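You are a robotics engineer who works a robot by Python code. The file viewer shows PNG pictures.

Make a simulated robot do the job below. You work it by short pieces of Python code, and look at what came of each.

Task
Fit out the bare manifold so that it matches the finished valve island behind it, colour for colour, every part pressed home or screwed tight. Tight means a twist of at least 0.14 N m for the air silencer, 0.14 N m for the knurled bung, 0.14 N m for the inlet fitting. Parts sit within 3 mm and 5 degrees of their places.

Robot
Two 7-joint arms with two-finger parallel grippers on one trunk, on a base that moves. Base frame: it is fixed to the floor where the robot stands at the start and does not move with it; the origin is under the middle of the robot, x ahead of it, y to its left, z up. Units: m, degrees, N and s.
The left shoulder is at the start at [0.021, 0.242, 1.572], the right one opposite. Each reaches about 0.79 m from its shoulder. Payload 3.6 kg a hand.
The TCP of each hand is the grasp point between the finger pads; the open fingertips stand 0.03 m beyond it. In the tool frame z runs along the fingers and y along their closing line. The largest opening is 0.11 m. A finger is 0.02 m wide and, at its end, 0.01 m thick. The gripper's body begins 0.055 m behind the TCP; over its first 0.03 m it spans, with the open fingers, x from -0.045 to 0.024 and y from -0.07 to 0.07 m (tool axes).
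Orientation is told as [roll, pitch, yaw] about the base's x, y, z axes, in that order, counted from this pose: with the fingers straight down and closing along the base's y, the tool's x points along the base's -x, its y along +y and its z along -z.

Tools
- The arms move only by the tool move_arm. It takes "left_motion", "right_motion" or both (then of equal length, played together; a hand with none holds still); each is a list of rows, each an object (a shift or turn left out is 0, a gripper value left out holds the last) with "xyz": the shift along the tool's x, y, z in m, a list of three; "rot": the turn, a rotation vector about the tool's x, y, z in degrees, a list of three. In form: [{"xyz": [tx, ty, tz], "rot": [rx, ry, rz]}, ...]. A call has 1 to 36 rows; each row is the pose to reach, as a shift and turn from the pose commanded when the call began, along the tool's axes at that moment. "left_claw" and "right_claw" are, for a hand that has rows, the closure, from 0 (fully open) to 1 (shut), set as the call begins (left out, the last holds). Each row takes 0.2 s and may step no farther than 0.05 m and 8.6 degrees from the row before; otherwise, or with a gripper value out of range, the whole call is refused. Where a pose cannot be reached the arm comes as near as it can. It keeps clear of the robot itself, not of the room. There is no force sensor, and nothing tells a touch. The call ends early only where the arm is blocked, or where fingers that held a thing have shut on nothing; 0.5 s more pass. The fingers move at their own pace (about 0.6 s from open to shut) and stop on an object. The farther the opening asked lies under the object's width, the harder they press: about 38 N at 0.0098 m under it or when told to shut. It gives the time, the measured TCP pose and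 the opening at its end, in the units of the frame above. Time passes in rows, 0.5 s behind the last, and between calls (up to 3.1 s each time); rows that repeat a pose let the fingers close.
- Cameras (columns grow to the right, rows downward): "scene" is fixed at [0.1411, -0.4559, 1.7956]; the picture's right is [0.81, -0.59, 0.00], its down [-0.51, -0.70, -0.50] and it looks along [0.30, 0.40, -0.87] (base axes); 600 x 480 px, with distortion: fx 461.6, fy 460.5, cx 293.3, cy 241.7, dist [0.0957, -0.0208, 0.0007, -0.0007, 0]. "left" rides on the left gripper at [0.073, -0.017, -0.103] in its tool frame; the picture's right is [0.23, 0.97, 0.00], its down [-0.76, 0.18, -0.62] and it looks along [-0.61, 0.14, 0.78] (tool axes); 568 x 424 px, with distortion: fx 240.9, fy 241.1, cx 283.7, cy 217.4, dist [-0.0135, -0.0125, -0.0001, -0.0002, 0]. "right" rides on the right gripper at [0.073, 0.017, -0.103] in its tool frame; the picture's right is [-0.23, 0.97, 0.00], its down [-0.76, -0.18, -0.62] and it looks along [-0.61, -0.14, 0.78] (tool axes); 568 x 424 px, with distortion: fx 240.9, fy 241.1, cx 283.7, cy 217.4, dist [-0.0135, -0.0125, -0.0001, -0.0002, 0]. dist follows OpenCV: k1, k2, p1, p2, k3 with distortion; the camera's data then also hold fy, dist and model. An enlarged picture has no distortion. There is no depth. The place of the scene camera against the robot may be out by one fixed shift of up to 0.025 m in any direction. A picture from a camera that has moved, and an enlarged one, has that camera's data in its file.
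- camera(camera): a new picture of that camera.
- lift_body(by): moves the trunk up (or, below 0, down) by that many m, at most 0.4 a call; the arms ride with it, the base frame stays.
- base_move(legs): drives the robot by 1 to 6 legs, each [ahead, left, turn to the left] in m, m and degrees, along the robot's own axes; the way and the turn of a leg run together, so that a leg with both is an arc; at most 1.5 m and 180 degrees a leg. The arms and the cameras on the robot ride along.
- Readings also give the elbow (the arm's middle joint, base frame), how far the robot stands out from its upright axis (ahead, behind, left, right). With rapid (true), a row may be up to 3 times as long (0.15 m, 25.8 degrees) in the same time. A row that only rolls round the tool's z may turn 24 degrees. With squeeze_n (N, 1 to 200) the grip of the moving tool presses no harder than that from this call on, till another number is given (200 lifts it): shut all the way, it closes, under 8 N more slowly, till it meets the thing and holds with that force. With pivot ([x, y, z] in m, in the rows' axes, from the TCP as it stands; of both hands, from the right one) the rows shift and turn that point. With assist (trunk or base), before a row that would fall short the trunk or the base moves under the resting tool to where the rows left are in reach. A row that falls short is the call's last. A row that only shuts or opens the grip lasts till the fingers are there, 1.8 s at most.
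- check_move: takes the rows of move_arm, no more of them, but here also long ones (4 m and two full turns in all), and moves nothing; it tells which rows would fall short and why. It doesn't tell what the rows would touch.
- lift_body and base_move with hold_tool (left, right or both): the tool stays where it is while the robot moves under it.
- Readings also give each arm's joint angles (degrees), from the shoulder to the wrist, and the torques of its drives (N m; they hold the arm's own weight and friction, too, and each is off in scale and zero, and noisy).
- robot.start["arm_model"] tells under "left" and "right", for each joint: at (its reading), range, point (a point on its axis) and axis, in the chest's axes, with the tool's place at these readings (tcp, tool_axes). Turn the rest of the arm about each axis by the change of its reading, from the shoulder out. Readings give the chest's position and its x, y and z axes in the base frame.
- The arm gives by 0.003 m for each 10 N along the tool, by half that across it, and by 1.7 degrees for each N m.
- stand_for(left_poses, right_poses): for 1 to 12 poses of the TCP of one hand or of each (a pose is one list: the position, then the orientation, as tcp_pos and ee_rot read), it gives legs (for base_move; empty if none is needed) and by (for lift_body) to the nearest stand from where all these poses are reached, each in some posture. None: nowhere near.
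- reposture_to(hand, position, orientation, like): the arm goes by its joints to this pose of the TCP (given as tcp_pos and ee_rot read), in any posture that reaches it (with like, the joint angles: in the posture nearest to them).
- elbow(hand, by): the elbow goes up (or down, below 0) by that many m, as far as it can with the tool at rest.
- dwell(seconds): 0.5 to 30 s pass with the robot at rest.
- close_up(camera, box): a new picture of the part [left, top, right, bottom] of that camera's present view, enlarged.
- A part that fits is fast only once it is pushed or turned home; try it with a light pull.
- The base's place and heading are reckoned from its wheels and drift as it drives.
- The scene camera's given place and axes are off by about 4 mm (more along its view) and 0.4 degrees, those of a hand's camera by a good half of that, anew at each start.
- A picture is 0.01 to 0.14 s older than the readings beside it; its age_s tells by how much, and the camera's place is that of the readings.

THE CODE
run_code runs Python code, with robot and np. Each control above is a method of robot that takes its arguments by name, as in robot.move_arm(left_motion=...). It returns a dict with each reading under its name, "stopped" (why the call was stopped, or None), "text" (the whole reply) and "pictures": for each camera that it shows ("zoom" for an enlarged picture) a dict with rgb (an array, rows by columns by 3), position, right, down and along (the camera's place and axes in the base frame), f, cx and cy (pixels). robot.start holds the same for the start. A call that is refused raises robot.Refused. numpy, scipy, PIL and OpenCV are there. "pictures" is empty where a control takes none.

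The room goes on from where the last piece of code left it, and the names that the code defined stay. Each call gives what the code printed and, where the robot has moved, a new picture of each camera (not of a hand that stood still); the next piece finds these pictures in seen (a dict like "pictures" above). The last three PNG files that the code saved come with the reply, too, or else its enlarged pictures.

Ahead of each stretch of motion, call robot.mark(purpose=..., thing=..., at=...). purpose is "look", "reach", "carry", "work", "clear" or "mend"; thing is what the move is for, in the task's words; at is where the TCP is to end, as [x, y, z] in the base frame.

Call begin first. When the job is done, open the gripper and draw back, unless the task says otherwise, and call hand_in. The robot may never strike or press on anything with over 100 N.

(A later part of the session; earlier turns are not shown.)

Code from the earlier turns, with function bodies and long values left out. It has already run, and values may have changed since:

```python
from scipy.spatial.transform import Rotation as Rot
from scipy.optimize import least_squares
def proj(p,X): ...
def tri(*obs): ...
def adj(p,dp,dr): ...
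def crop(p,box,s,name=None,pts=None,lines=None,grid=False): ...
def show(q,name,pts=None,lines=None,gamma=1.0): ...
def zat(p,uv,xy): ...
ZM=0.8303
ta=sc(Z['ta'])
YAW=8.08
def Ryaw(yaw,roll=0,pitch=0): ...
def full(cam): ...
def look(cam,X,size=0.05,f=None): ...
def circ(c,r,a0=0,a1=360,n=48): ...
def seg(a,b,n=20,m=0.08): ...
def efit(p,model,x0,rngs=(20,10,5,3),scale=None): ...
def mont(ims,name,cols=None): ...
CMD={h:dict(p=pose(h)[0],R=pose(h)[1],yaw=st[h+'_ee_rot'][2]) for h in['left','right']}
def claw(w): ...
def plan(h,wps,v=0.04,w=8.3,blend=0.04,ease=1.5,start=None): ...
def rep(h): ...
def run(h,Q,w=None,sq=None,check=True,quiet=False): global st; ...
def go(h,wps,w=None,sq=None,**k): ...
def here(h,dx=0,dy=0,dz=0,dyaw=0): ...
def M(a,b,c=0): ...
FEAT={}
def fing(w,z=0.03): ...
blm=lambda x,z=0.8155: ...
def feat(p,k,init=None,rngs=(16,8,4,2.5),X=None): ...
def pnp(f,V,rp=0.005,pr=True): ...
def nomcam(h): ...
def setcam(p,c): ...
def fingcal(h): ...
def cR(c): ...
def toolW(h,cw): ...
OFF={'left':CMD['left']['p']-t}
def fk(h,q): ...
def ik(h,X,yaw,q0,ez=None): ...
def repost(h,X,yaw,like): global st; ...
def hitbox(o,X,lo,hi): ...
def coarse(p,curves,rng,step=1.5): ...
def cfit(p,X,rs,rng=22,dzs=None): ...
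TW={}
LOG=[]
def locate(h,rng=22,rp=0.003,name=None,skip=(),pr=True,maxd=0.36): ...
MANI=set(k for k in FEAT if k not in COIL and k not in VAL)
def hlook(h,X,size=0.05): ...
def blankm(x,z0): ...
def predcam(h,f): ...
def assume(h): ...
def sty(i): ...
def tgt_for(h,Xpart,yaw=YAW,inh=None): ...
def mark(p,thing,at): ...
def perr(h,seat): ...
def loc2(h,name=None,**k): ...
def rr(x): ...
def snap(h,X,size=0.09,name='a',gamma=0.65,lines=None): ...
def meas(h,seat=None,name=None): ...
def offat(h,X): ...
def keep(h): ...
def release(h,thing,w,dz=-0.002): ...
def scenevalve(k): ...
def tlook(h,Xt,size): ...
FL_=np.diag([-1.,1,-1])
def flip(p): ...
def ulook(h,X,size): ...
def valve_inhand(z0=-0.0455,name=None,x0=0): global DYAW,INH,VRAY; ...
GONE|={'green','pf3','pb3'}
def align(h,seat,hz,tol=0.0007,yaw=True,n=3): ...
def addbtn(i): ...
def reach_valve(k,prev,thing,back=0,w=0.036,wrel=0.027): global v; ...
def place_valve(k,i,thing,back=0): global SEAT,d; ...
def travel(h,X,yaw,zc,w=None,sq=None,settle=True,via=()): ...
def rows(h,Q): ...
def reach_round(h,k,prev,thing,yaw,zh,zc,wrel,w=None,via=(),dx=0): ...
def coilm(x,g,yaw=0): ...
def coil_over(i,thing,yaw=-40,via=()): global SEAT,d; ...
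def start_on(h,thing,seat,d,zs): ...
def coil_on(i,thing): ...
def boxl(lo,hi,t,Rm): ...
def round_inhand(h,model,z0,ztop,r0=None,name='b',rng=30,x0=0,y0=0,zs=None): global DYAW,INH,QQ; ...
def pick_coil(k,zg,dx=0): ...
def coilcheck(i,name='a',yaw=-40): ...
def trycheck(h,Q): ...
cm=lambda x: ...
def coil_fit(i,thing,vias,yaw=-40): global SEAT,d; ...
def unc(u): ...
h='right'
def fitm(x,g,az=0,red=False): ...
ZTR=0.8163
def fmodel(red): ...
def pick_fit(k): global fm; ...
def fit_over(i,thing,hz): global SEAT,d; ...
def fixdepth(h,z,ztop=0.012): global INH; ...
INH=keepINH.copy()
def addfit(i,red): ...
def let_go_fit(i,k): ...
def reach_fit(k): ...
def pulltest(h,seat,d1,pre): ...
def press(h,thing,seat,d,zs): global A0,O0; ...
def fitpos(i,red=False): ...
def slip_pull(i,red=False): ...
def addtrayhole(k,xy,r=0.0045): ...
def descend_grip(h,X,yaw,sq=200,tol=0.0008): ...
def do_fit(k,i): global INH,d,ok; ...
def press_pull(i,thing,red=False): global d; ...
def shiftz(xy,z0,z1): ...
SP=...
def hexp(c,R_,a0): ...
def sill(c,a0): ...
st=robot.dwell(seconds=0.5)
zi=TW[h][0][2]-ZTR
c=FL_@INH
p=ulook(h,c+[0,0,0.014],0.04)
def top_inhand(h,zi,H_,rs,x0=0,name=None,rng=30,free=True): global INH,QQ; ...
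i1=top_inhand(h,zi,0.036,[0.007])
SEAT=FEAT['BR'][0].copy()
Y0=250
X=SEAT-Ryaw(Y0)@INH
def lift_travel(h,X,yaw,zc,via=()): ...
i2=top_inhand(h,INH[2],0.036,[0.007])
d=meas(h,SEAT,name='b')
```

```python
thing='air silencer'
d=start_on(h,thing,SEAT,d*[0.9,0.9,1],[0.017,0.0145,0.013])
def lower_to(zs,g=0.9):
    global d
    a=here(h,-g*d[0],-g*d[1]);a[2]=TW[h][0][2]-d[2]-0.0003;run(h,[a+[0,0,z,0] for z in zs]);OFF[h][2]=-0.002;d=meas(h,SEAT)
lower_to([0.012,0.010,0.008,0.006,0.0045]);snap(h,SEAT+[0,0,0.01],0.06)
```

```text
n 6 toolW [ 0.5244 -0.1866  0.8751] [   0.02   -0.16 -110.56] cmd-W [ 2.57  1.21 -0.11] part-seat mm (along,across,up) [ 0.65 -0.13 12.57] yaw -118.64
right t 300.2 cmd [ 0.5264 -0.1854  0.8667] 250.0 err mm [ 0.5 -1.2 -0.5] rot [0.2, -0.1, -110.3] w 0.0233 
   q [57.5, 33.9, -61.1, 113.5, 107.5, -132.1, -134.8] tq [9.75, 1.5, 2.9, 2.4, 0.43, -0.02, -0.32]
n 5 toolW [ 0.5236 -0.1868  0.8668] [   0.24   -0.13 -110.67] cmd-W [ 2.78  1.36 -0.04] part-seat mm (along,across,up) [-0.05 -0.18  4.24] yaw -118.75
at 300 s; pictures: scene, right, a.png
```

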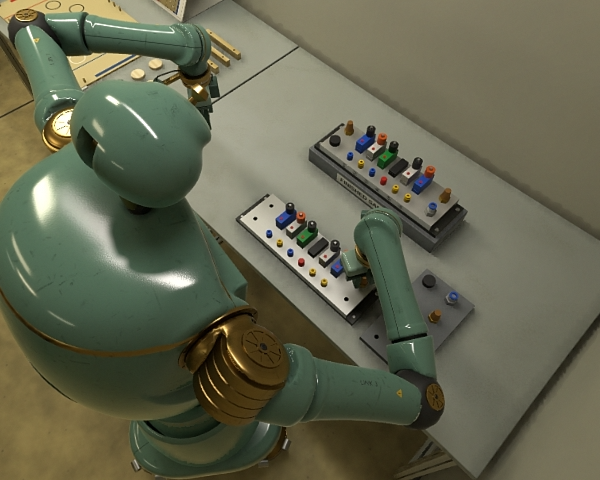

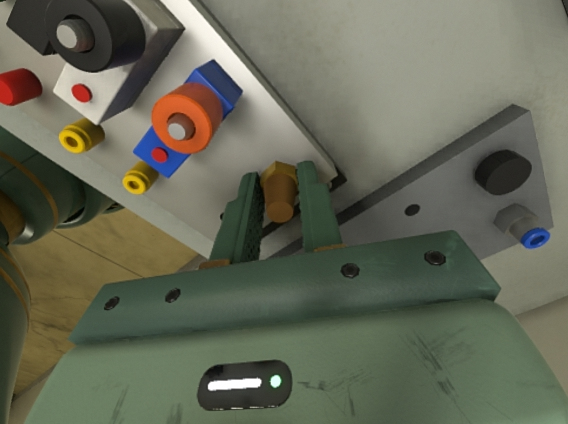

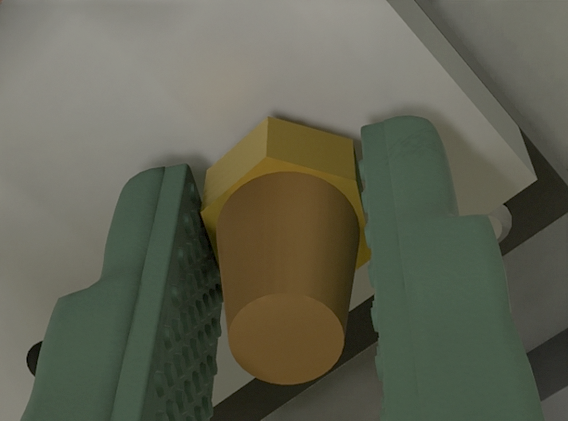

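```python
def turn(deg,dz,sq=None,step=22.0,pre=0,dxy=(0,0),w=None):
    a=here(h);n=int(np.ceil(abs(deg)/step))+1;sp=np.ones(n);sp[0]=sp[-1]=0.5;s=np.cumsum(sp)/sp.sum()
    c=a[:3]+Ryaw(a[3])@INH*[1,1,0];Q=[]
    if pre:Q.append(a+[0,0,pre,0])
    for k in s:
        y=a[3]-deg*k;Q.append(np.r_[c-Ryaw(y)@INH*[1,1,0]+[dxy[0]*min(1,3*k),dxy[1]*min(1,3*k),pre+dz*k],y])
    zp=TW[h][0][2];run(h,Q,sq=sq,w=w);OFF[h][2]=CMD[h]['p'][2]-(zp+dz)
turn(88,-0.0006,sq=12,pre=-0.0018);d=meas(h,SEAT,name='b');K=INH.copy();top_inhand(h,INH[2],0.036,[0.007],name='a');INH=K
```

```text
right t 301.8 cmd [ 0.5262 -0.1853  0.8643] 162.0 err mm [ 0.3 -0.8  1.5] rot [0.0, 0.5, 162.1] w 0.0239 
   q [64.4, 36.4, -70.0, 113.5, 105.5, -122.1, -49.9] tq [9.49, 0.83, 2.33, 2.51, 0.71, 0.17, -0.25]
n 3 toolW [ 0.5231 -0.1866  0.8659] [ -0.03   0.5  162.15] cmd-W [ 3.09  1.33 -1.56] part-seat mm (along,across,up) [-0.18 -0.08  3.36] yaw 154.07
in hand [ -0.69  -0.14 -31.94] k 1.0 0.994 q 0.94
at 302 s; pictures: scene, right, b.png, a.png
```

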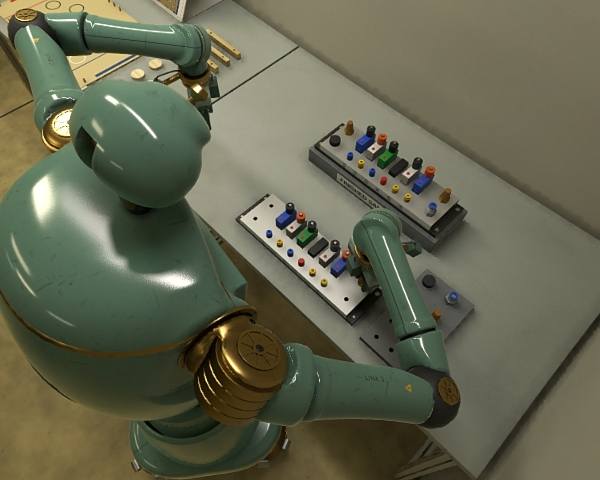

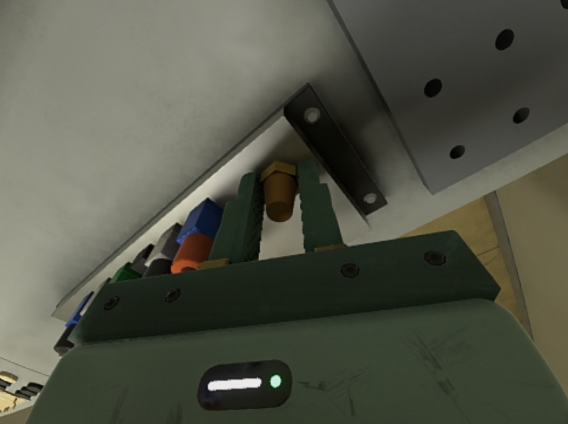

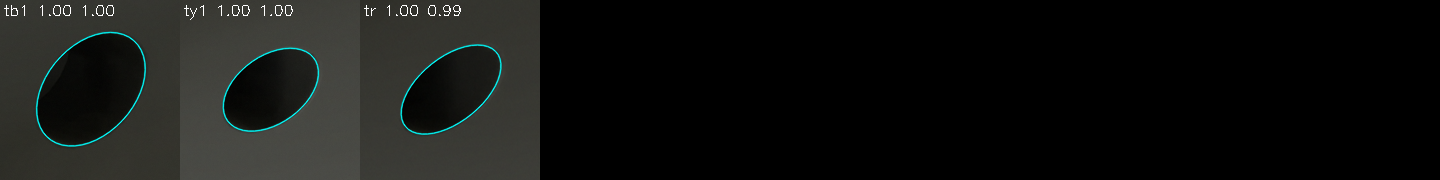

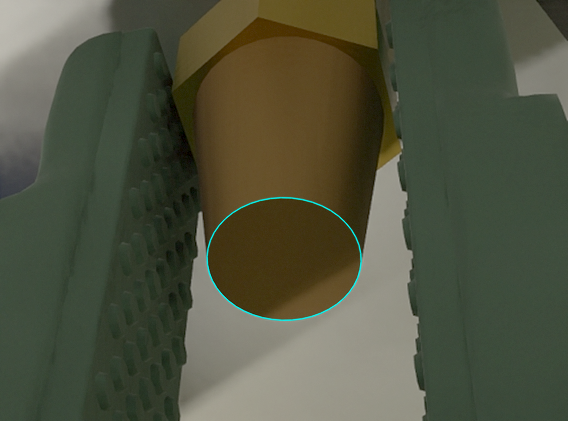

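```python
def screwstate(H_,rs,name='a',z0=None):
    """height of the part over its seat, taking its axis to be the port's"""
    global PZ
    z0=PZ if z0 is None else z0;X=SEAT+[0,0,H_+z0];p=hlook(h,X-[0,0,H_*0.5],0.045);c,s_,q,ln=cfit(p,X,rs,25);z,e=zat(p,proj(p,c),SEAT);PZ=z-H_-ZM
    print('part height mm',round(PZ*1e3,2),'off axis',e,'q',q,'scale',round(s_,3),'tips over plate',round((TW[h][0][2]-0.03-ZM)*1e3,2));return show(p,name,lines=ln,gamma=0.55)
turn(198,-0.0012);d=meas(h,SEAT);PZ=0.002;screwstate(0.036,[0.007])
```

```text
right t 304.1 cmd [ 0.5265 -0.1852  0.8631] -36.0 err mm [ 1.  -1.2  1.8] rot [0.2, -0.6, -35.7] w 0.0239 
   q [78.7, 38.7, -87.3, 113.5, 104.0, -105.5, 143.9] tq [8.63, 0.23, 1.89, 2.58, 1.24, 0.28, -0.23]
n 5 toolW [ 0.5236 -0.1858  0.8669] [  0.13  -0.66 -35.67] cmd-W [ 2.91  0.56 -3.76] part-seat mm (along,across,up) [0.16 0.56 4.37] yaw -43.75
part height mm 3.8 off axis 0.0003 q 0.98 scale 1.022 tips over plate 6.58
at 304 s; pictures: scene, right, a.png
```

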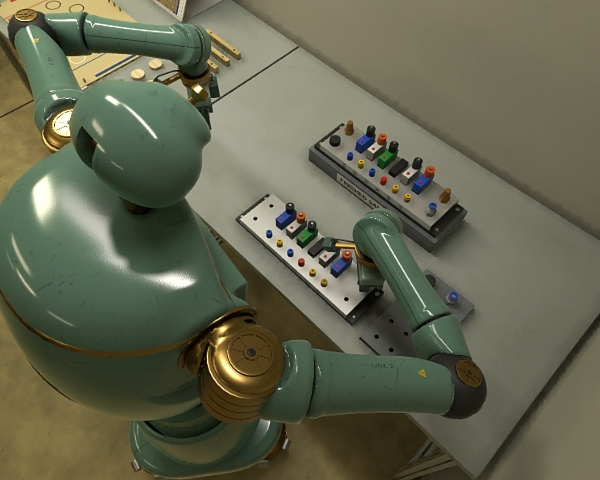

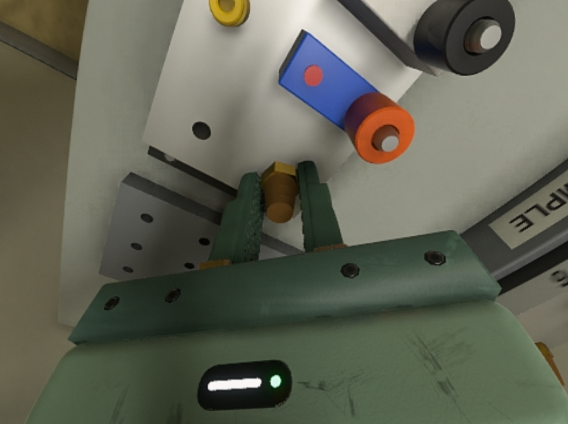

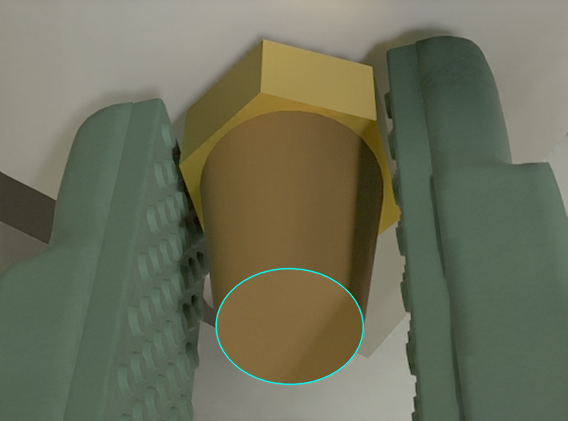

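```python
locate(h,rng=10,name='b')
for L_ in LOG[-6:]:print(L_['t'],L_['tw'][0],list(L_['V']),'camread z',L_['tr'][2].round(4))
print(fk(h,st['right_joint angles'])[0])
p=look('scene',SEAT+[0,0,0.015]);i1=show(crop(p,[150,120,450,360],2.4),None,lines=[circ(SEAT,0.0052)],gamma=0.6)
p=hlook(h,SEAT+[0,0,0.012],0.045);i2=show(crop(p,[80,0,500,421],1.4),None,lines=[hexp(SEAT+[0,0,z],0.0125,-35.7) for z in[0,0.004,0.016]],gamma=0.6)
mont([i1,i2],'a')
```

```text
locate right {'FR': 0.03, 'btn6': 0.18, 'ty1': 0.1, 'tr': 0.07, 'ty3': 0.05}
  toolW [ 0.5236 -0.1858  0.8669] [  0.14  -0.65 -35.66] cmd-W [ 2.91  0.55 -3.78] camread-W [ 4.72  1.68 -1.47] dr [-0.02 -0.02  0.02]
298.1 [ 0.5253 -0.1869  0.882 ] ['btn5', 'btn6', 'f4', 'f5', 'f6', 'bung'] camread z 0.8822
299.0 [ 0.5244 -0.1866  0.8751] ['btn5', 'btn6', 'f4', 'f5', 'f6', 'bung'] camread z 0.8758
300.2 [ 0.5236 -0.1868  0.8668] ['btn5', 'btn6', 'f5', 'f6', 'bung'] camread z 0.8663
301.8 [ 0.5231 -0.1866  0.8659] ['tb1', 'ty1', 'tr'] camread z 0.8667
304.1 [ 0.5236 -0.1858  0.8669] ['FR', 'btn6', 'ty1', 'tr', 'ty3'] camread z 0.8654
304.1 [ 0.5236 -0.1858  0.8669] ['FR', 'btn6', 'ty1', 'tr', 'ty3'] camread z 0.8654
[ 0.529  -0.1848  0.8639]
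at 304 s; pictures: b.png, a.png
```

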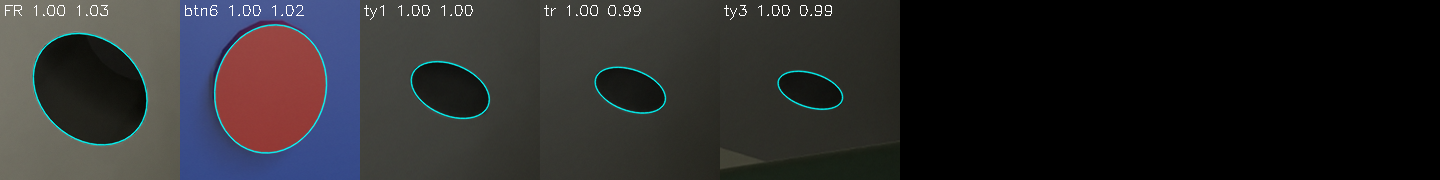

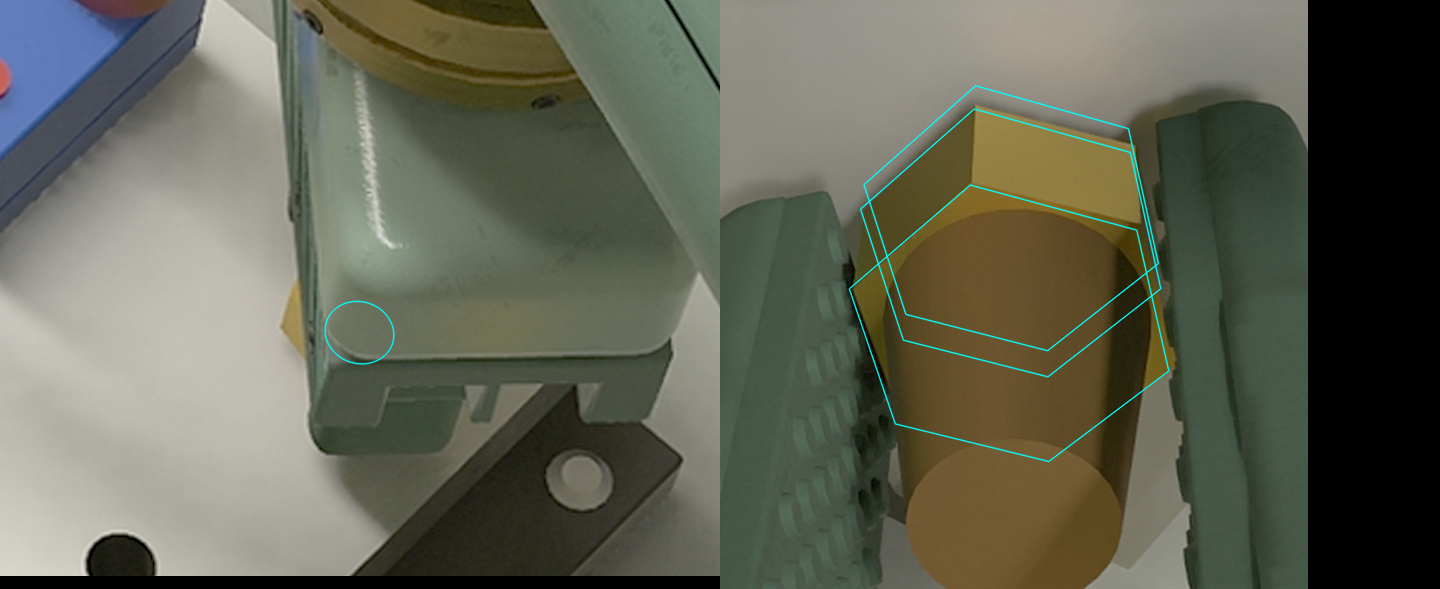

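```python
from scipy.sparse import lil_matrix
def BA(apply=True,minv=3):
    Ls=[L for L in LOG if L['h']=='right' and len(L['V'])>=minv];U=[]
    for L in Ls:
        if U and np.linalg.norm(U[-1]['tw'][0]-L['tw'][0])<0.002 and abs(U[-1]['tw'][2][2]-L['tw'][2][2])<3 and set(L['V'])<=set(U[-1]['V']):continue
        U.append(L)
    ks=sorted({k for L in U for k in L['V'] if k not in MANI});ix={k:i for i,k in enumerate(ks)};n0=6*len(U)
    ob=[(j,k) for j,L in enumerate(U) for k in L['V']];J=np.array([j for j,k in ob]);Kx=np.array([ix.get(k,len(ks)) for j,k in ob])
    C0=np.array([L['c']['position'] for L in U]);D=np.array([U[j]['V'][k]-C0[j] for j,k in ob]);D/=np.linalg.norm(D,axis=1)[:,None];X0=np.array([FEAT[k][0] for j,k in ob])
    def r(x):
        v=x[:n0].reshape(-1,6);l=np.vstack([x[n0:].reshape(-1,3),np.zeros(3)]);d=Rot.from_rotvec(v[J,3:]).apply(D);e=X0+l[Kx]-C0[J]-v[J,:3];e=e-d*(e*d).sum(1)[:,None]
        return np.r_[e.ravel()/0.00004,(v/[0.004,0.004,0.004,0.004,0.004,0.004]).ravel(),x[n0:]/0.001]
    S_=lil_matrix((3*len(ob)+n0+3*len(ks),n0+3*len(ks)))
    for m,(j,k) in enumerate(ob):
        S_[3*m:3*m+3,6*j:6*j+6]=1
        if k in ix:S_[3*m:3*m+3,n0+3*ix[k]:n0+3*ix[k]+3]=1
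    for m in range(n0+3*len(ks)):S_[3*len(ob)+m,m]=1
    s=least_squares(r,np.zeros(n0+3*len(ks)),x_scale=0.001,loss='soft_l1',max_nfev=25)
    l=s.x[n0:].reshape(-1,3);print(len(U),'views, median res mm',np.median(np.linalg.norm(s.fun[:3*len(ob)].reshape(-1,3),axis=1))*0.04)
    for k in ks:
        print(k,(l[ix[k]]*1e3).round(2),sum(1 for j,kk in ob if kk==k),end=' | ')
        if apply:FEAT[k]=(FEAT[k][0]+l[ix[k]],FEAT[k][1])
    print()
    for j in range(len(U)-6,len(U)):v=s.x[6*j:6*j+6];t=toolW('right',adj(U[j]['c'],v[:3],v[3:]));print(U[j]['t'],t[0],t[2].round(2))
BA()
for q in [[61.0,34.5,-62.6,113.8,111.0,-132.1,-133.4],[57.5,33.9,-61.1,113.5,107.5,-132.1,-134.8],[64.4,36.4,-70.0,113.5,105.5,-122.1,-49.9],st['right_joint angles']]:print(fk(h,q)[0])
d=meas(h,SEAT);screwstate(0.036,[0.007])
```

```text
54 views, median res mm 0.02806870360583001
b2 [-0.05  0.08 -0.1 ] 1 | btn1 [-0.11 -0.22  0.51] 10 | btn2 [-0.09 -0.25  0.46] 8 | btn3 [-0.07 -0.06  0.46] 7 | btn5 [-0.12 -0.28  0.49] 10 | btn6 [-0.06 -0.47  0.57] 18 | bung [ 0.91  0.76 -0.82] 5 | f1 [-0.24  0.07  0.16] 20 | f2 [-0.15  0.03  0.15] 17 | f3 [-0.13  0.05  0.17] 14 | f4 [-0.01  0.05  0.11] 12 | f5 [-0.02  0.16  0.07] 6 | f6 [-0.29  0.18 -0.32] 3 | r [ 0.18 -0.35 -0.28] 5 | silA [ 0.43  0.   -0.12] 1 | silB [ 0.44 -0.13 -0.1 ] 2 | tb1 [ 0.17 -0.08 -0.44] 24 | tb2 [ 0.08 -0.32 -0.63] 7 | tr [-0.12 -0.21 -0.4 ] 19 | ty1 [ 0.05 -0.13 -0.38] 26 | ty3 [-0.08 -0.38 -0.45] 9 | y1 [ 0.06 -0.25  0.05] 1 | y2 [ 0.07 -0.25 -0.34] 15 | y3 [ 0.27 -0.29 -0.3 ] 6 | 
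293.5 [ 0.5916 -0.2781  0.8505] [  0.1   -0.17 128.41]
298.1 [ 0.5256 -0.1867  0.8818] [  -0.14   -0.05 -110.31]
299.0 [ 0.5247 -0.1865  0.8749] [  -0.09   -0.03 -110.36]
300.2 [ 0.5238 -0.1866  0.8666] [   0.15   -0.01 -110.42]
301.8 [ 0.5233 -0.1865  0.8659] [ -0.04   0.49 162.2 ]
304.1 [ 0.5236 -0.1862  0.8662] [  0.1   -0.67 -35.69]
[ 0.5308 -0.1851  0.8804]
[ 0.5289 -0.1854  0.8657]
[ 0.5284 -0.1844  0.8641]
[ 0.529  -0.1848  0.8639]
n 5 toolW [ 0.5236 -0.1861  0.8663] [  0.11  -0.66 -35.7 ] cmd-W [ 2.9   0.88 -3.18] part-seat mm (along,across,up) [0.13 0.23 3.78] yaw -43.78
part height mm 3.7 off axis 0.0002 q 0.98 scale 1.002 tips over plate 5.99
at 304 s; pictures: a.png
```

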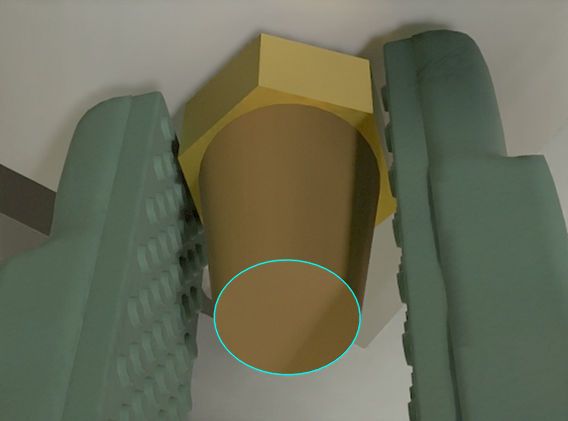

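```python
def rewind(deg,w,ztips):
    global INH
    INH=np.array([0,0,INH[2]]);a=here(h);a[2]=ZM+0.03+ztips;run(h,[a],w=w,quiet=True)
    if st['right_width']<w-0.003:run(h,[a],quiet=True)
    OFF[h][2]=0;meas(h);i1=screwstate(*PT,name=None)
    turn(-deg,0,step=23.5);OFF[h][2]=0;meas(h);return i1,screwstate(*PT,name=None)
def regrip(sq,ztips):
    e=TW[h][0]-(SEAT+[0,0,0.03+ztips]);run(h,[here(h,*(-0.85*e))],w=0.0,sq=sq);meas(h)
PT=(0.036,[0.007]);mark('work',thing,here(h))
i1,i2=rewind(305,0.033,0.006);mont([i1,i2],'a')
```

```text
n 6 toolW [ 0.5209 -0.1856  0.8669] [  0.09  -0.17 -35.9 ] cmd-W [ 5.64  0.38 -0.57] 
part height mm 3.5 off axis 0.0002 q 0.98 scale 1.001 tips over plate 6.57
right t 308.0 cmd [ 0.5265 -0.1852  0.8663] 269.0 err mm [-1.   0.5 -1. ] rot [-0.2, 0.1, -90.7] w 0.0329 
   q [55.5, 32.9, -58.7, 113.5, 108.6, -135.2, -152.9] tq [11.03, 0.71, 3.58, 2.14, -0.3, -0.24, -0.25]
n 4 toolW [ 0.5216 -0.1854  0.8664] [ -0.22   0.06 -90.81] cmd-W [ 4.89  0.21 -0.15] 
part height mm 2.3 off axis 0.0002 q 1.0 scale 0.994 tips over plate 6.15
at 308 s; pictures: scene, right, a.png
```

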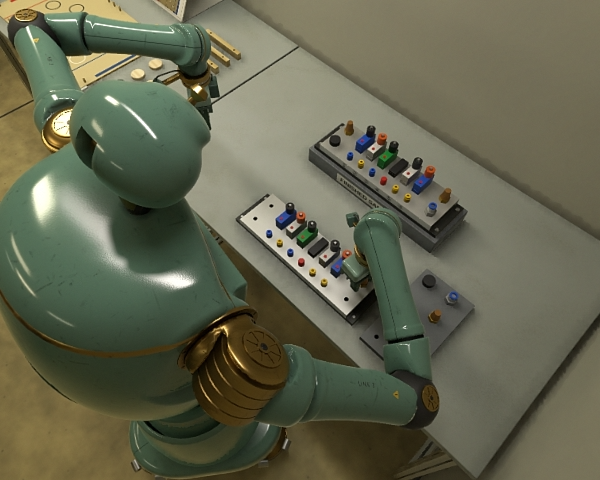

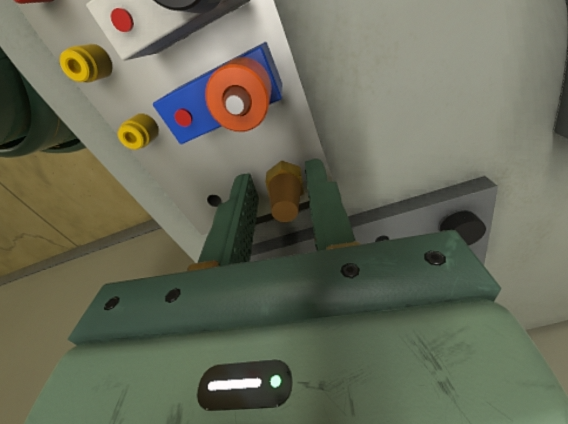

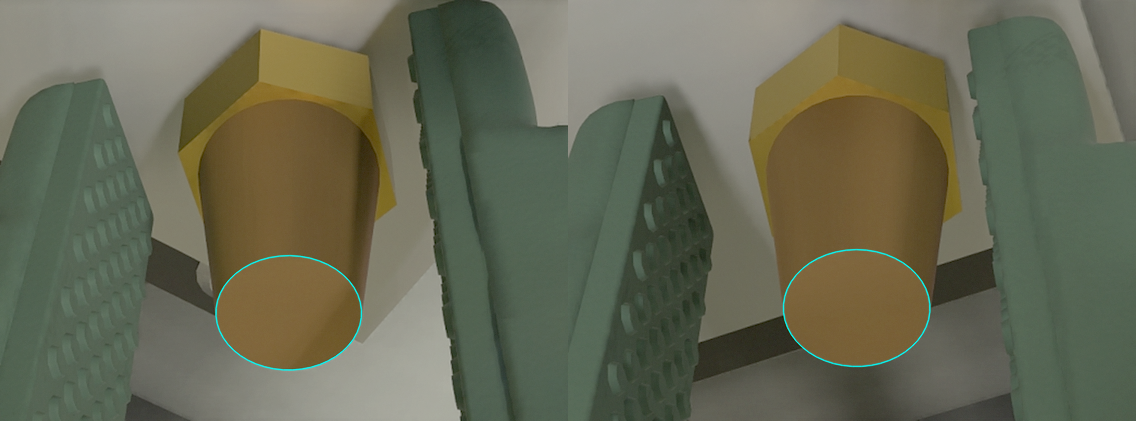

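```python
run(h,[here(h,0.0015,-0.0008,-0.0003)],w=0.0,sq=12);meas(h,SEAT);i1=screwstate(*PT,name=None)
turn(305,-0.0012,pre=-0.0015);meas(h,SEAT);i2=screwstate(*PT,name=None);mont([i1,i2],'a')
```

```text
right t 308.8 cmd [ 0.528 -0.186  0.866] 269.0 err mm [1.1 0.1 0.3] rot [-0.4, 0.0, -91.1] w 0.0241 
   q [55.7, 32.9, -58.6, 113.1, 108.6, -135.1, -153.1] tq [9.81, 1.63, 2.89, 2.77, 0.23, -0.15, -0.32]
n 5 toolW [ 0.524  -0.1866  0.8672] [ -0.3   -0.18 -91.33] cmd-W [ 4.05  0.56 -1.19] part-seat mm (along,across,up) [ 0.09 -0.18  4.67] yaw -99.41
part height mm 3.2 off axis 0.0 q 1.0 scale 1.012 tips over plate 6.89
right t 312.4 cmd [ 0.528  -0.186   0.8633] -36.0 err mm [-1.2  0.   1. ] rot [0.1, -0.2, -36.1] w 0.024 
   q [78.6, 38.8, -87.1, 113.0, 104.3, -105.1, 143.5] tq [11.18, 1.75, 2.94, 1.13, -0.15, -0.29, -0.22]
n 5 toolW [ 0.5237 -0.1861  0.8658] [  0.04  -0.17 -36.08] cmd-W [ 4.33  0.11 -2.52] part-seat mm (along,across,up) [0.13 0.34 3.3 ] yaw -44.16
part height mm 2.7 off axis 0.0001 q 1.0 scale 0.998 tips over plate 5.52
at 312 s; pictures: scene, right, a.png
```

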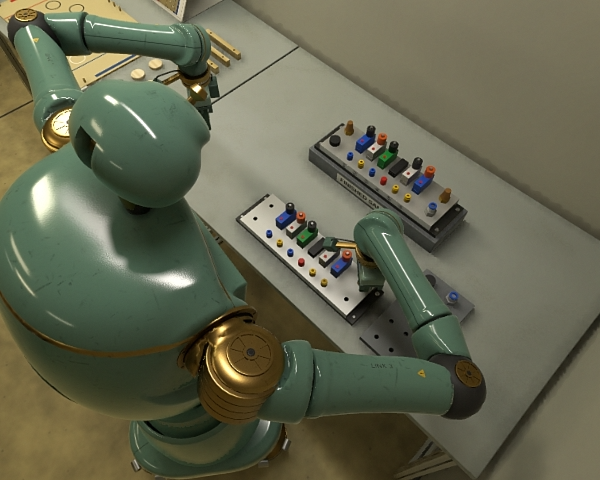

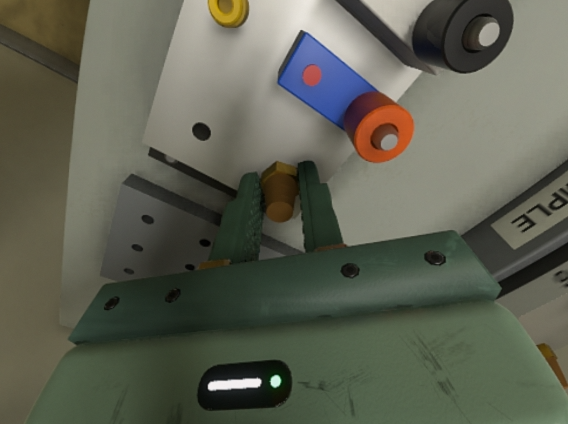

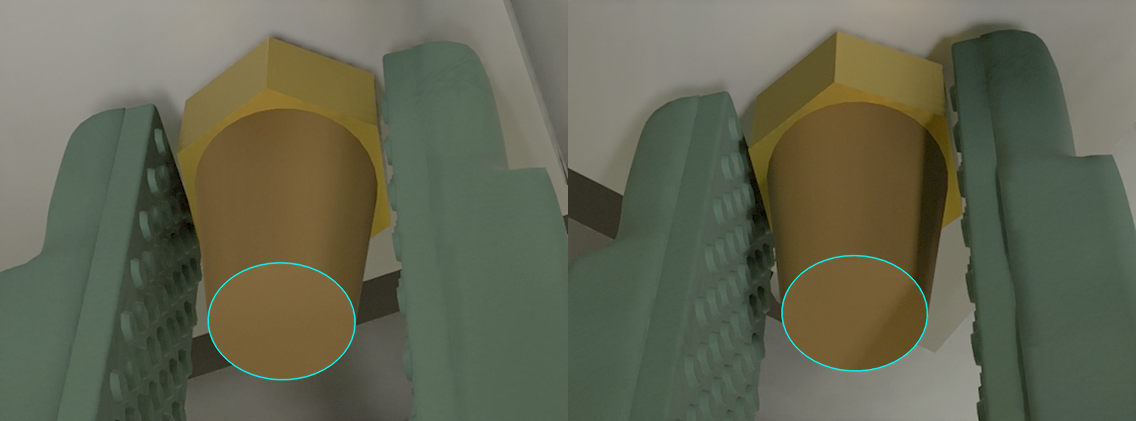

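```python
def hexangle(R_,zt):
    """angle of the hexagon against the hand, -30..30"""
    y=TW[h][2][2];c=SEAT+[0,0,PZ];p=hlook(h,c+[0,0,0.01],0.045)
    def m(x):
        cc=np.array([x[0],x[1],c[2]]);A=hexp(cc,R_,y+x[2]);B=hexp(cc+[0,0,zt],R_,y+x[2])
        return [seg(A[2],A[3],12,0.15),seg(A[3],A[4],12,0.15),seg(B[2],B[3],12,0.15),seg(B[3],B[4],12,0.15),seg(A[3],B[3],10,0.15)]
    best=max((efit(p,m,[c[0],c[1],a],(8,4,2))[::-1] for a in range(-30,31,6)),key=lambda k:k[0]);print('hex angle',round(best[1][2],1),'q',best[0]);return best[1][2]
def spin(y1,dz=0,pre=0,w=None,sq=None,step=23.5,hold=0):
    a=here(h);deg=a[3]-y1;n=int(np.ceil(abs(deg)/step))+1;sp=np.ones(n);sp[0]=sp[-1]=0.5;s=np.cumsum(sp)/sp.sum()
    Q=([a] if w is not None else [])+[a+[0,0,pre*min(1,(j+1)/2)+dz*k,-deg*k] for j,k in enumerate(s)];Q+=[Q[-1]]*hold
    run(h,Q,w=w,sq=sq,quiet=True);print('yaw',y1,'j7',st['right_joint angles'][6],'w',st['right_width'],'tq',st['right_joint torques'])
PITCH=0.0012
def stroke(y0,y1,wopen,grip=0.0028,sq=12,rs=True):
    zt=ZM+0.03+max(PZ,0)+grip
    if rs:spin(y0,pre=zt-0.0005-CMD[h]['p'][2],w=wopen)
    dz=-min(PITCH*(y0-y1)/360,max(PZ,0));spin(y1,dz=dz,pre=-0.0008 if rs else 0,w=0.0 if rs else None,sq=sq)
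    OFF[h][2]=CMD[h]['p'][2]-(zt+dz);meas(h,SEAT);im=screwstate(*PT,name=None,z0=PZ+dz)
    if HX:hexangle(*HX)
    return im
HX=(0.0125,0.012);hexangle(*HX)
i1=stroke(275,-48,0.033);i2=stroke(275,-36,0.033) if abs(st['right_joint torques'][6]+0.25)<0.1 else i1;mont([i1,i2],'a')
```

```text
hex angle -1.9 q 1.0
yaw 275 j7 -159.1 w 0.0329 tq [11.5, 0.99, 3.27, 2.48, -0.22, -0.17, -0.23]
yaw -48 j7 155.3 w 0.0239 tq [12.21, 1.32, 3.91, 1.1, -0.46, -0.21, -0.26]
n 5 toolW [ 0.5235 -0.1856  0.8647] [ -0.18   0.12 -48.22] cmd-W [ 4.51 -0.44 -1.25] part-seat mm (along,across,up) [-0.17  0.95  2.16] yaw -56.3
part height mm 1.9 off axis 0.0002 q 0.98 scale 1.007 tips over plate 4.37
hex angle -14.2 q 1.0
yaw 275 j7 -159.8 w 0.0328 tq [11.19, 0.76, 3.25, 2.25, -0.14, -0.2, -0.21]
yaw -36 j7 143.6 w 0.0241 tq [12.85, 2.02, 4.05, 1.43, -0.17, -0.4, -0.21]
n 5 toolW [ 0.5241 -0.1863  0.8635] [  0.    -0.08 -36.45] cmd-W [ 3.94  0.24 -0.83] part-seat mm (along,across,up) [0.45 0.16 0.97] yaw -44.53
part height mm 1.2 off axis 0.0002 q 1.0 scale 1.007 tips over plate 3.19
hex angle -37.2 q 1.0
at 329 s; pictures: scene, a.png
```

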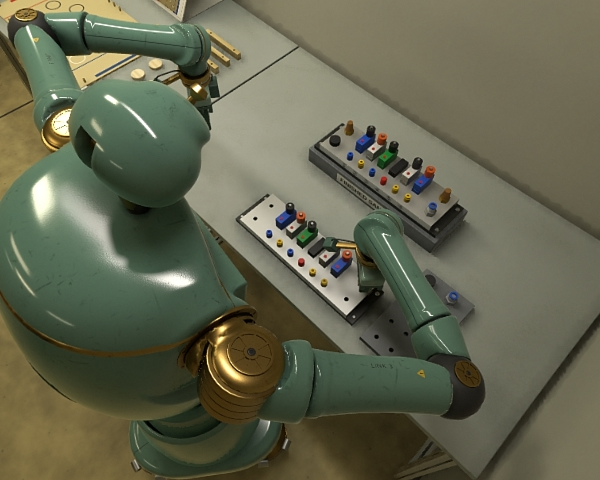

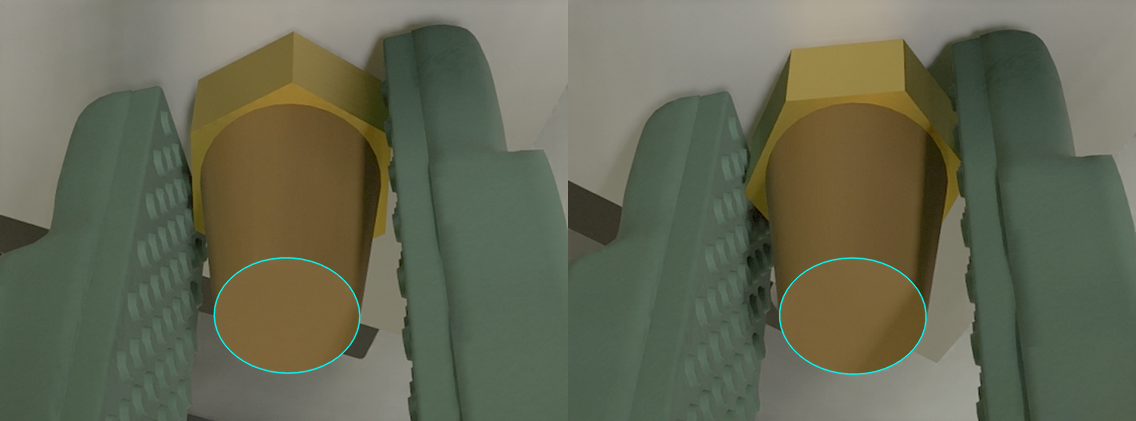

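```python
PITCH=0.001
def state(name=None):
    OFF[h][2]=-0.0008;meas(h,SEAT);im=screwstate(*PT,name=name)
    if HX:print('abs hex',round((hexangle(*HX)+TW[h][2][2])%60,1))
    return im
spin(275,pre=0.0016,w=0.033)
spin(95,dz=-0.0005,pre=-0.0005,w=0.0,sq=8)
for y in[35,-10,-50]:
    if abs(st['right_joint torques'][6]+0.25)>0.1:break
    spin(y,dz=-0.00013)
print('no-slip hex angle',(-37.2-311+30)%60-30);state('a')
```

```text
yaw 275 j7 -159.4 w 0.0328 tq [11.07, 0.63, 3.34, 2.45, -0.28, -0.19, -0.29]
yaw 95 j7 15.2 w 0.0242 tq [11.16, 3.08, 3.62, 2.07, -0.03, -0.54, -0.27]
yaw 35 j7 74.1 w 0.0242 tq [11.96, 0.25, 4.22, 1.98, 0.04, -0.04, -0.31]
yaw -10 j7 118.6 w 0.0245 tq [11.83, -0.19, 3.85, 1.88, 0.06, 0.16, -0.21]
yaw -50 j7 157.4 w 0.0243 tq [12.96, 0.38, 4.44, 1.19, -0.2, -0.18, -0.18]
no-slip hex angle 11.800000000000011
n 4 toolW [ 0.5239 -0.186   0.8648] [ -0.15   0.13 -50.27] cmd-W [ 4.12 -0.06 -1.95] part-seat mm (along,across,up) [0.17 0.54 2.31] yaw -58.35
part height mm 0.3 off axis 0.0002 q 1.0 scale 0.995 tips over plate 4.52
hex angle 9.5 q 1.0
abs hex 19.2
at 340 s; pictures: scene, right, a.png
```

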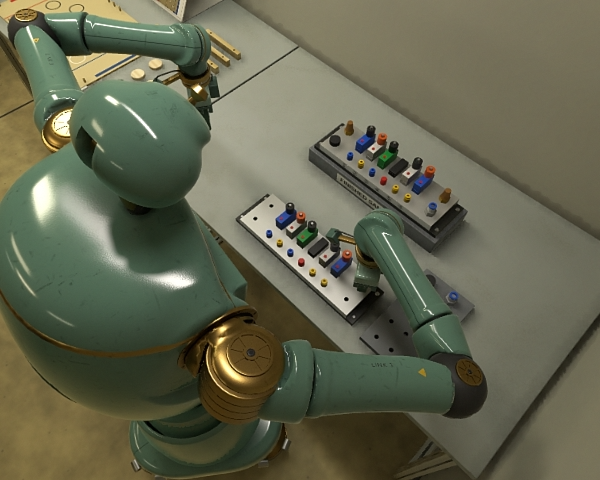

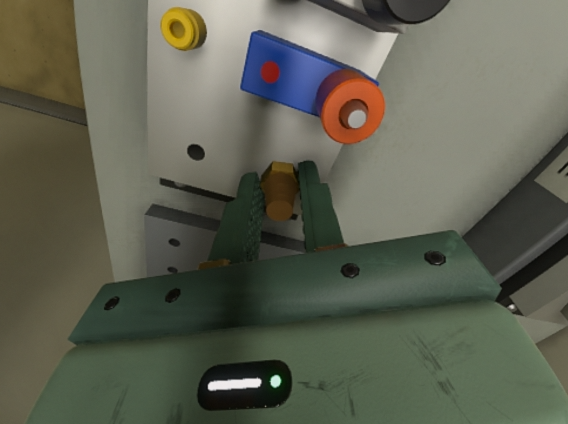

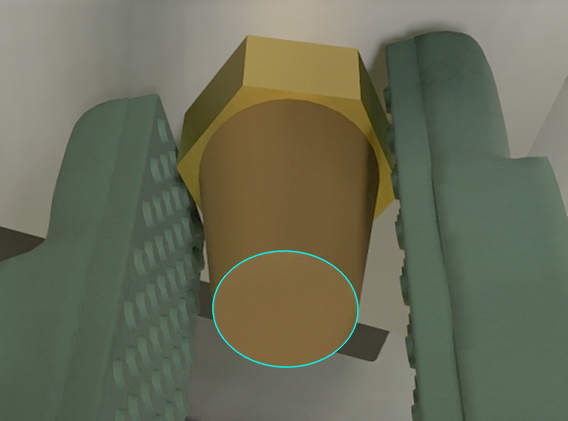

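```python
spin(130,w=0.033);print('free j7 torque',st['right_joint torques'][6])
spin(100,w=0.0,sq=8)
for y in[70,40,10,-20,-50]:
    if abs(st['right_joint torques'][6]+0.25)>0.11:break
    spin(y,dz=-0.00005)
print('no-slip hex angle',(9.5-180+30)%60-30);state('a')
```

```text
yaw 130 j7 -19.4 w 0.0336 tq [12.0, 1.13, 3.7, 2.04, -0.25, -0.2, -0.22]
free j7 torque -0.22
yaw 100 j7 10.4 w 0.0243 tq [11.93, 1.03, 4.15, 1.77, -0.47, -0.12, -0.24]
yaw 70 j7 39.5 w 0.0248 tq [12.72, 0.47, 4.32, 1.04, -0.68, -0.11, -0.18]
yaw 40 j7 69.2 w 0.0245 tq [11.88, 1.15, 3.98, 2.24, 0.1, -0.08, -0.21]
yaw 10 j7 98.4 w 0.0248 tq [11.97, 1.53, 3.66, 1.56, -0.26, -0.14, -0.15]
yaw -20 j7 127.7 w 0.0245 tq [12.45, 2.05, 4.35, 0.99, -0.35, -0.34, -0.2]
yaw -50 j7 157.4 w 0.0245 tq [12.49, 2.01, 3.57, 1.34, -0.18, -0.46, -0.18]
no-slip hex angle 9.5
n 4 toolW [ 0.5229 -0.185   0.8641] [  0.04   0.06 -50.06] cmd-W [ 5.11 -0.98 -1.52] part-seat mm (along,across,up) [-0.56  1.61  1.62] yaw -58.14
part height mm 0.4 off axis 0.0002 q 0.98 scale 1.004 tips over plate 3.84
hex angle 8.9 q 1.0
abs hex 18.9
at 349 s; pictures: scene, a.png
```

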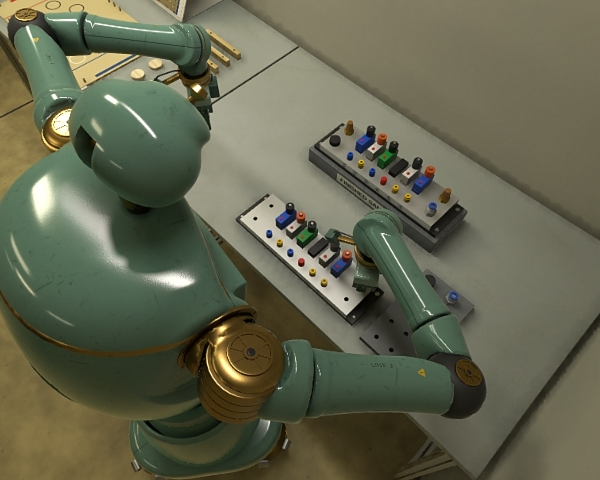

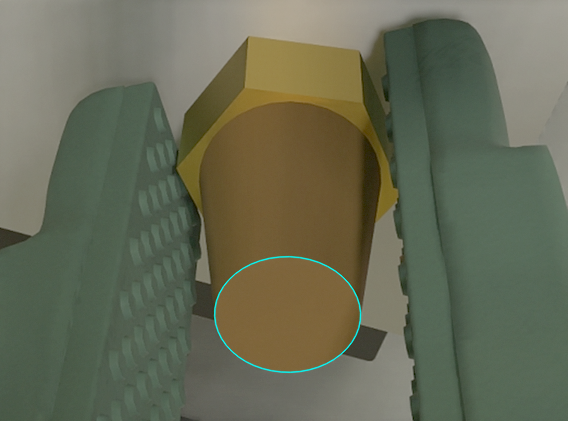

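```python
run(h,[here(h,0.0003,-0.0007)],w=0.0,sq=20);state()
for dy in[-2,-3,-4]:
    run(h,[here(h,dyaw=dy)],quiet=True);print(CMD[h]['yaw'],st['right_ee_rot'],st['right_joint angles'][6],st['right_width'],st['right_joint torques']);state('a')
```

```text
right t 349.8 cmd [ 0.5283 -0.1867  0.8626] -50.0 err mm [-1.3  1.4 -0.3] rot [0.1, 0.2, -50.1] w 0.0237 
   q [78.5, 38.8, -87.5, 113.0, 104.0, -104.4, 157.3] tq [12.24, 2.98, 3.71, 0.81, -0.3, -0.86, -0.16]
n 4 toolW [ 0.5229 -0.1851  0.864 ] [  0.06   0.18 -50.22] cmd-W [ 5.37 -1.62 -1.39] part-seat mm (along,across,up) [-0.56  1.61  1.49] yaw -58.3
part height mm 0.3 off axis 0.0002 q 0.96 scale 1.002 tips over plate 3.71
hex angle 9.2 q 1.0
abs hex 19.0
-52.0 [0.2, 0.1, -51.8] 159.0 0.0237 [12.36, 3.23, 3.6, 0.92, -0.36, -0.84, -0.08]
n 4 toolW [ 0.5231 -0.1853  0.8641] [  0.14   0.12 -51.9 ] cmd-W [ 5.21 -1.4  -1.46] part-seat mm (along,across,up) [-0.37  1.36  1.56] yaw -59.98
part height mm 0.2 off axis 0.0002 q 0.98 scale 1.002 tips over plate 3.78
hex angle 10.7 q 1.0
abs hex 18.8
-55.0 [0.3, 0.4, -54.6] 161.4 0.0238 [12.38, 3.35, 3.53, 0.98, -0.08, -0.65, -0.04]
n 4 toolW [ 0.5234 -0.1857  0.8642] [  0.27   0.3  -54.58] cmd-W [ 4.89 -1.03 -1.56] part-seat mm (along,across,up) [-0.09  1.07  1.66] yaw -62.66
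part height mm 0.5 off axis 0.0002 q 0.98 scale 1.006 tips over plate 3.88
hex angle 12.6 q 1.0
abs hex 18.0
-59.0 [0.3, -0.1, -59.0] 166.2 0.0237 [12.4, 2.64, 3.69, 1.42, 0.04, -0.58, -0.09]
n 4 toolW [ 0.5236 -0.186   0.8641] [  0.2   -0.09 -59.17] cmd-W [ 4.72 -0.76 -1.5 ] part-seat mm (along,across,up) [0.11 0.56 1.61] yaw -67.25
part height mm 0.3 off axis 0.0001 q 0.98 scale 1.002 tips over plate 3.82
hex angle 16.5 q 1.0
abs hex 17.3
at 351 s; pictures: scene, right, a.png
```

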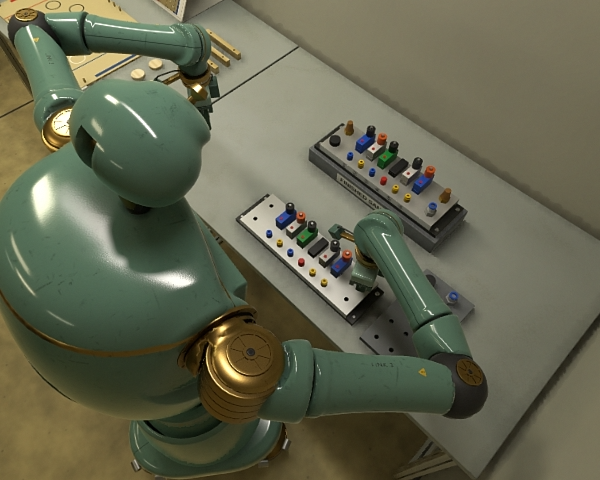

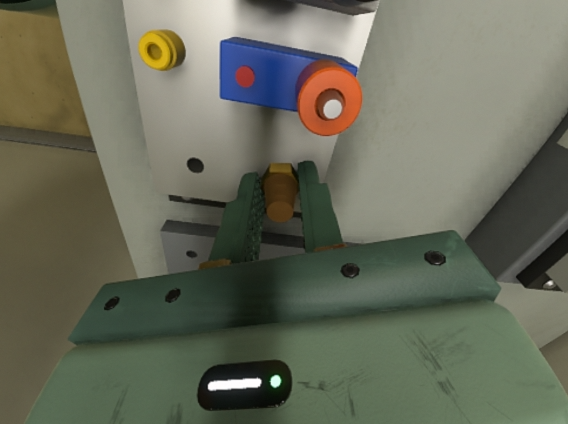

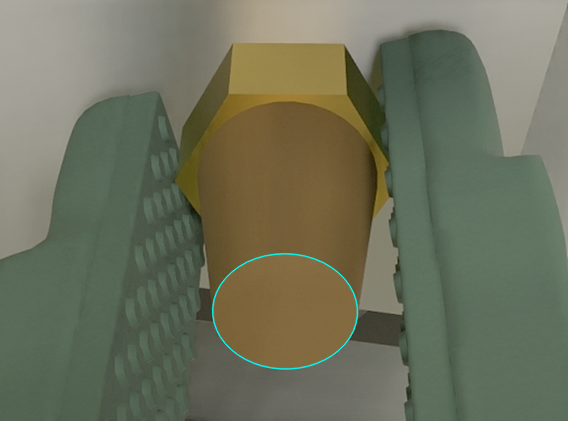

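```python
run(h,[here(h),here(h),here(h,dyaw=-2.5),here(h,dyaw=-5)],w=0.0,sq=200);state('a')
```

```text
right t 352.6 cmd [ 0.5283 -0.1867  0.8626] -64.0 err mm [-0.8  2.2  0.2] rot [0.0, 0.1, -63.8] w 0.0234 
   q [79.7, 38.8, -88.9, 112.9, 103.9, -103.3, 170.8] tq [12.83, 1.8, 3.9, 0.85, -0.04, -0.39, 0.02]
n 3 toolW [ 0.5239 -0.1859  0.864 ] [ -0.03   0.04 -63.91] cmd-W [ 4.44 -0.82 -1.35] part-seat mm (along,across,up) [0.26 0.6  1.46] yaw -71.99
part height mm 0.2 off axis 0.0002 q 0.98 scale 1.002 tips over plate 3.67
hex angle 16.7 q 1.0
abs hex 12.8
at 353 s; pictures: scene, right, a.png
```

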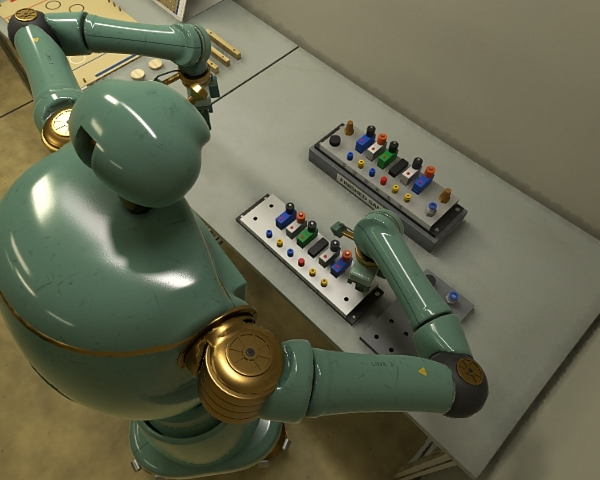

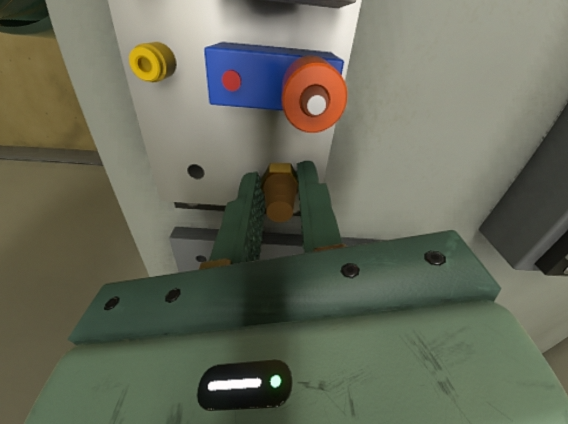

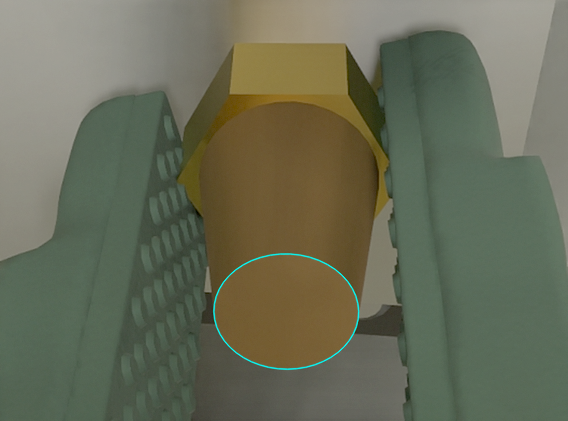

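```python
spin(-38,w=0.031);state()
e=TW[h][0]-SEAT;run(h,[here(h,-0.6*e[0],-0.6*e[1])],w=0.0,quiet=True);print(st['right_joint torques'][6]);state()
run(h,[here(h,dyaw=-2.5),here(h,dyaw=-5)]);state('a')
```

```text
yaw -38 j7 145.3 w 0.0313 tq [12.08, 0.68, 4.01, 1.26, -0.18, -0.22, -0.22]
n 4 toolW [ 0.5235 -0.187   0.8655] [  0.04   0.18 -37.88] cmd-W [ 4.82  0.3  -2.87] part-seat mm (along,across,up) [-0.31 -0.38  2.98] yaw -45.96
part height mm 0.4 off axis 0.0002 q 0.96 scale 1.005 tips over plate 5.19
hex angle -9.1 q 1.0
abs hex 13.0
-0.25
n 4 toolW [ 0.5239 -0.1861  0.8651] [ -0.15   0.15 -37.88] cmd-W [ 4.49 -0.3  -2.47] part-seat mm (along,across,up) [0.19 0.36 2.58] yaw -45.96
part height mm 0.2 off axis 0.0002 q 0.98 scale 1.0 tips over plate 4.8
hex angle -9.2 q 1.0
abs hex 13.0
right t 356.2 cmd [ 0.5284 -0.1864  0.8626] -43.0 err mm [0.4 1.  1. ] rot [-0.1, 0.2, -42.1] w 0.0235 
   q [78.5, 38.8, -86.9, 113.0, 104.6, -105.3, 149.7] tq [11.8, 2.16, 3.64, 0.83, -0.01, -0.21, 0.07]
n 5 toolW [ 0.5238 -0.1861  0.8649] [ -0.14   0.1  -42.21] cmd-W [ 4.62 -0.36 -2.26] part-seat mm (along,across,up) [0.09 0.43 2.36] yaw -50.29
part height mm 0.1 off axis 0.0002 q 0.98 scale 1.001 tips over plate 4.58
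hex angle -8.4 q 1.0
abs hex 9.4
at 356 s; pictures: scene, right, a.png
```

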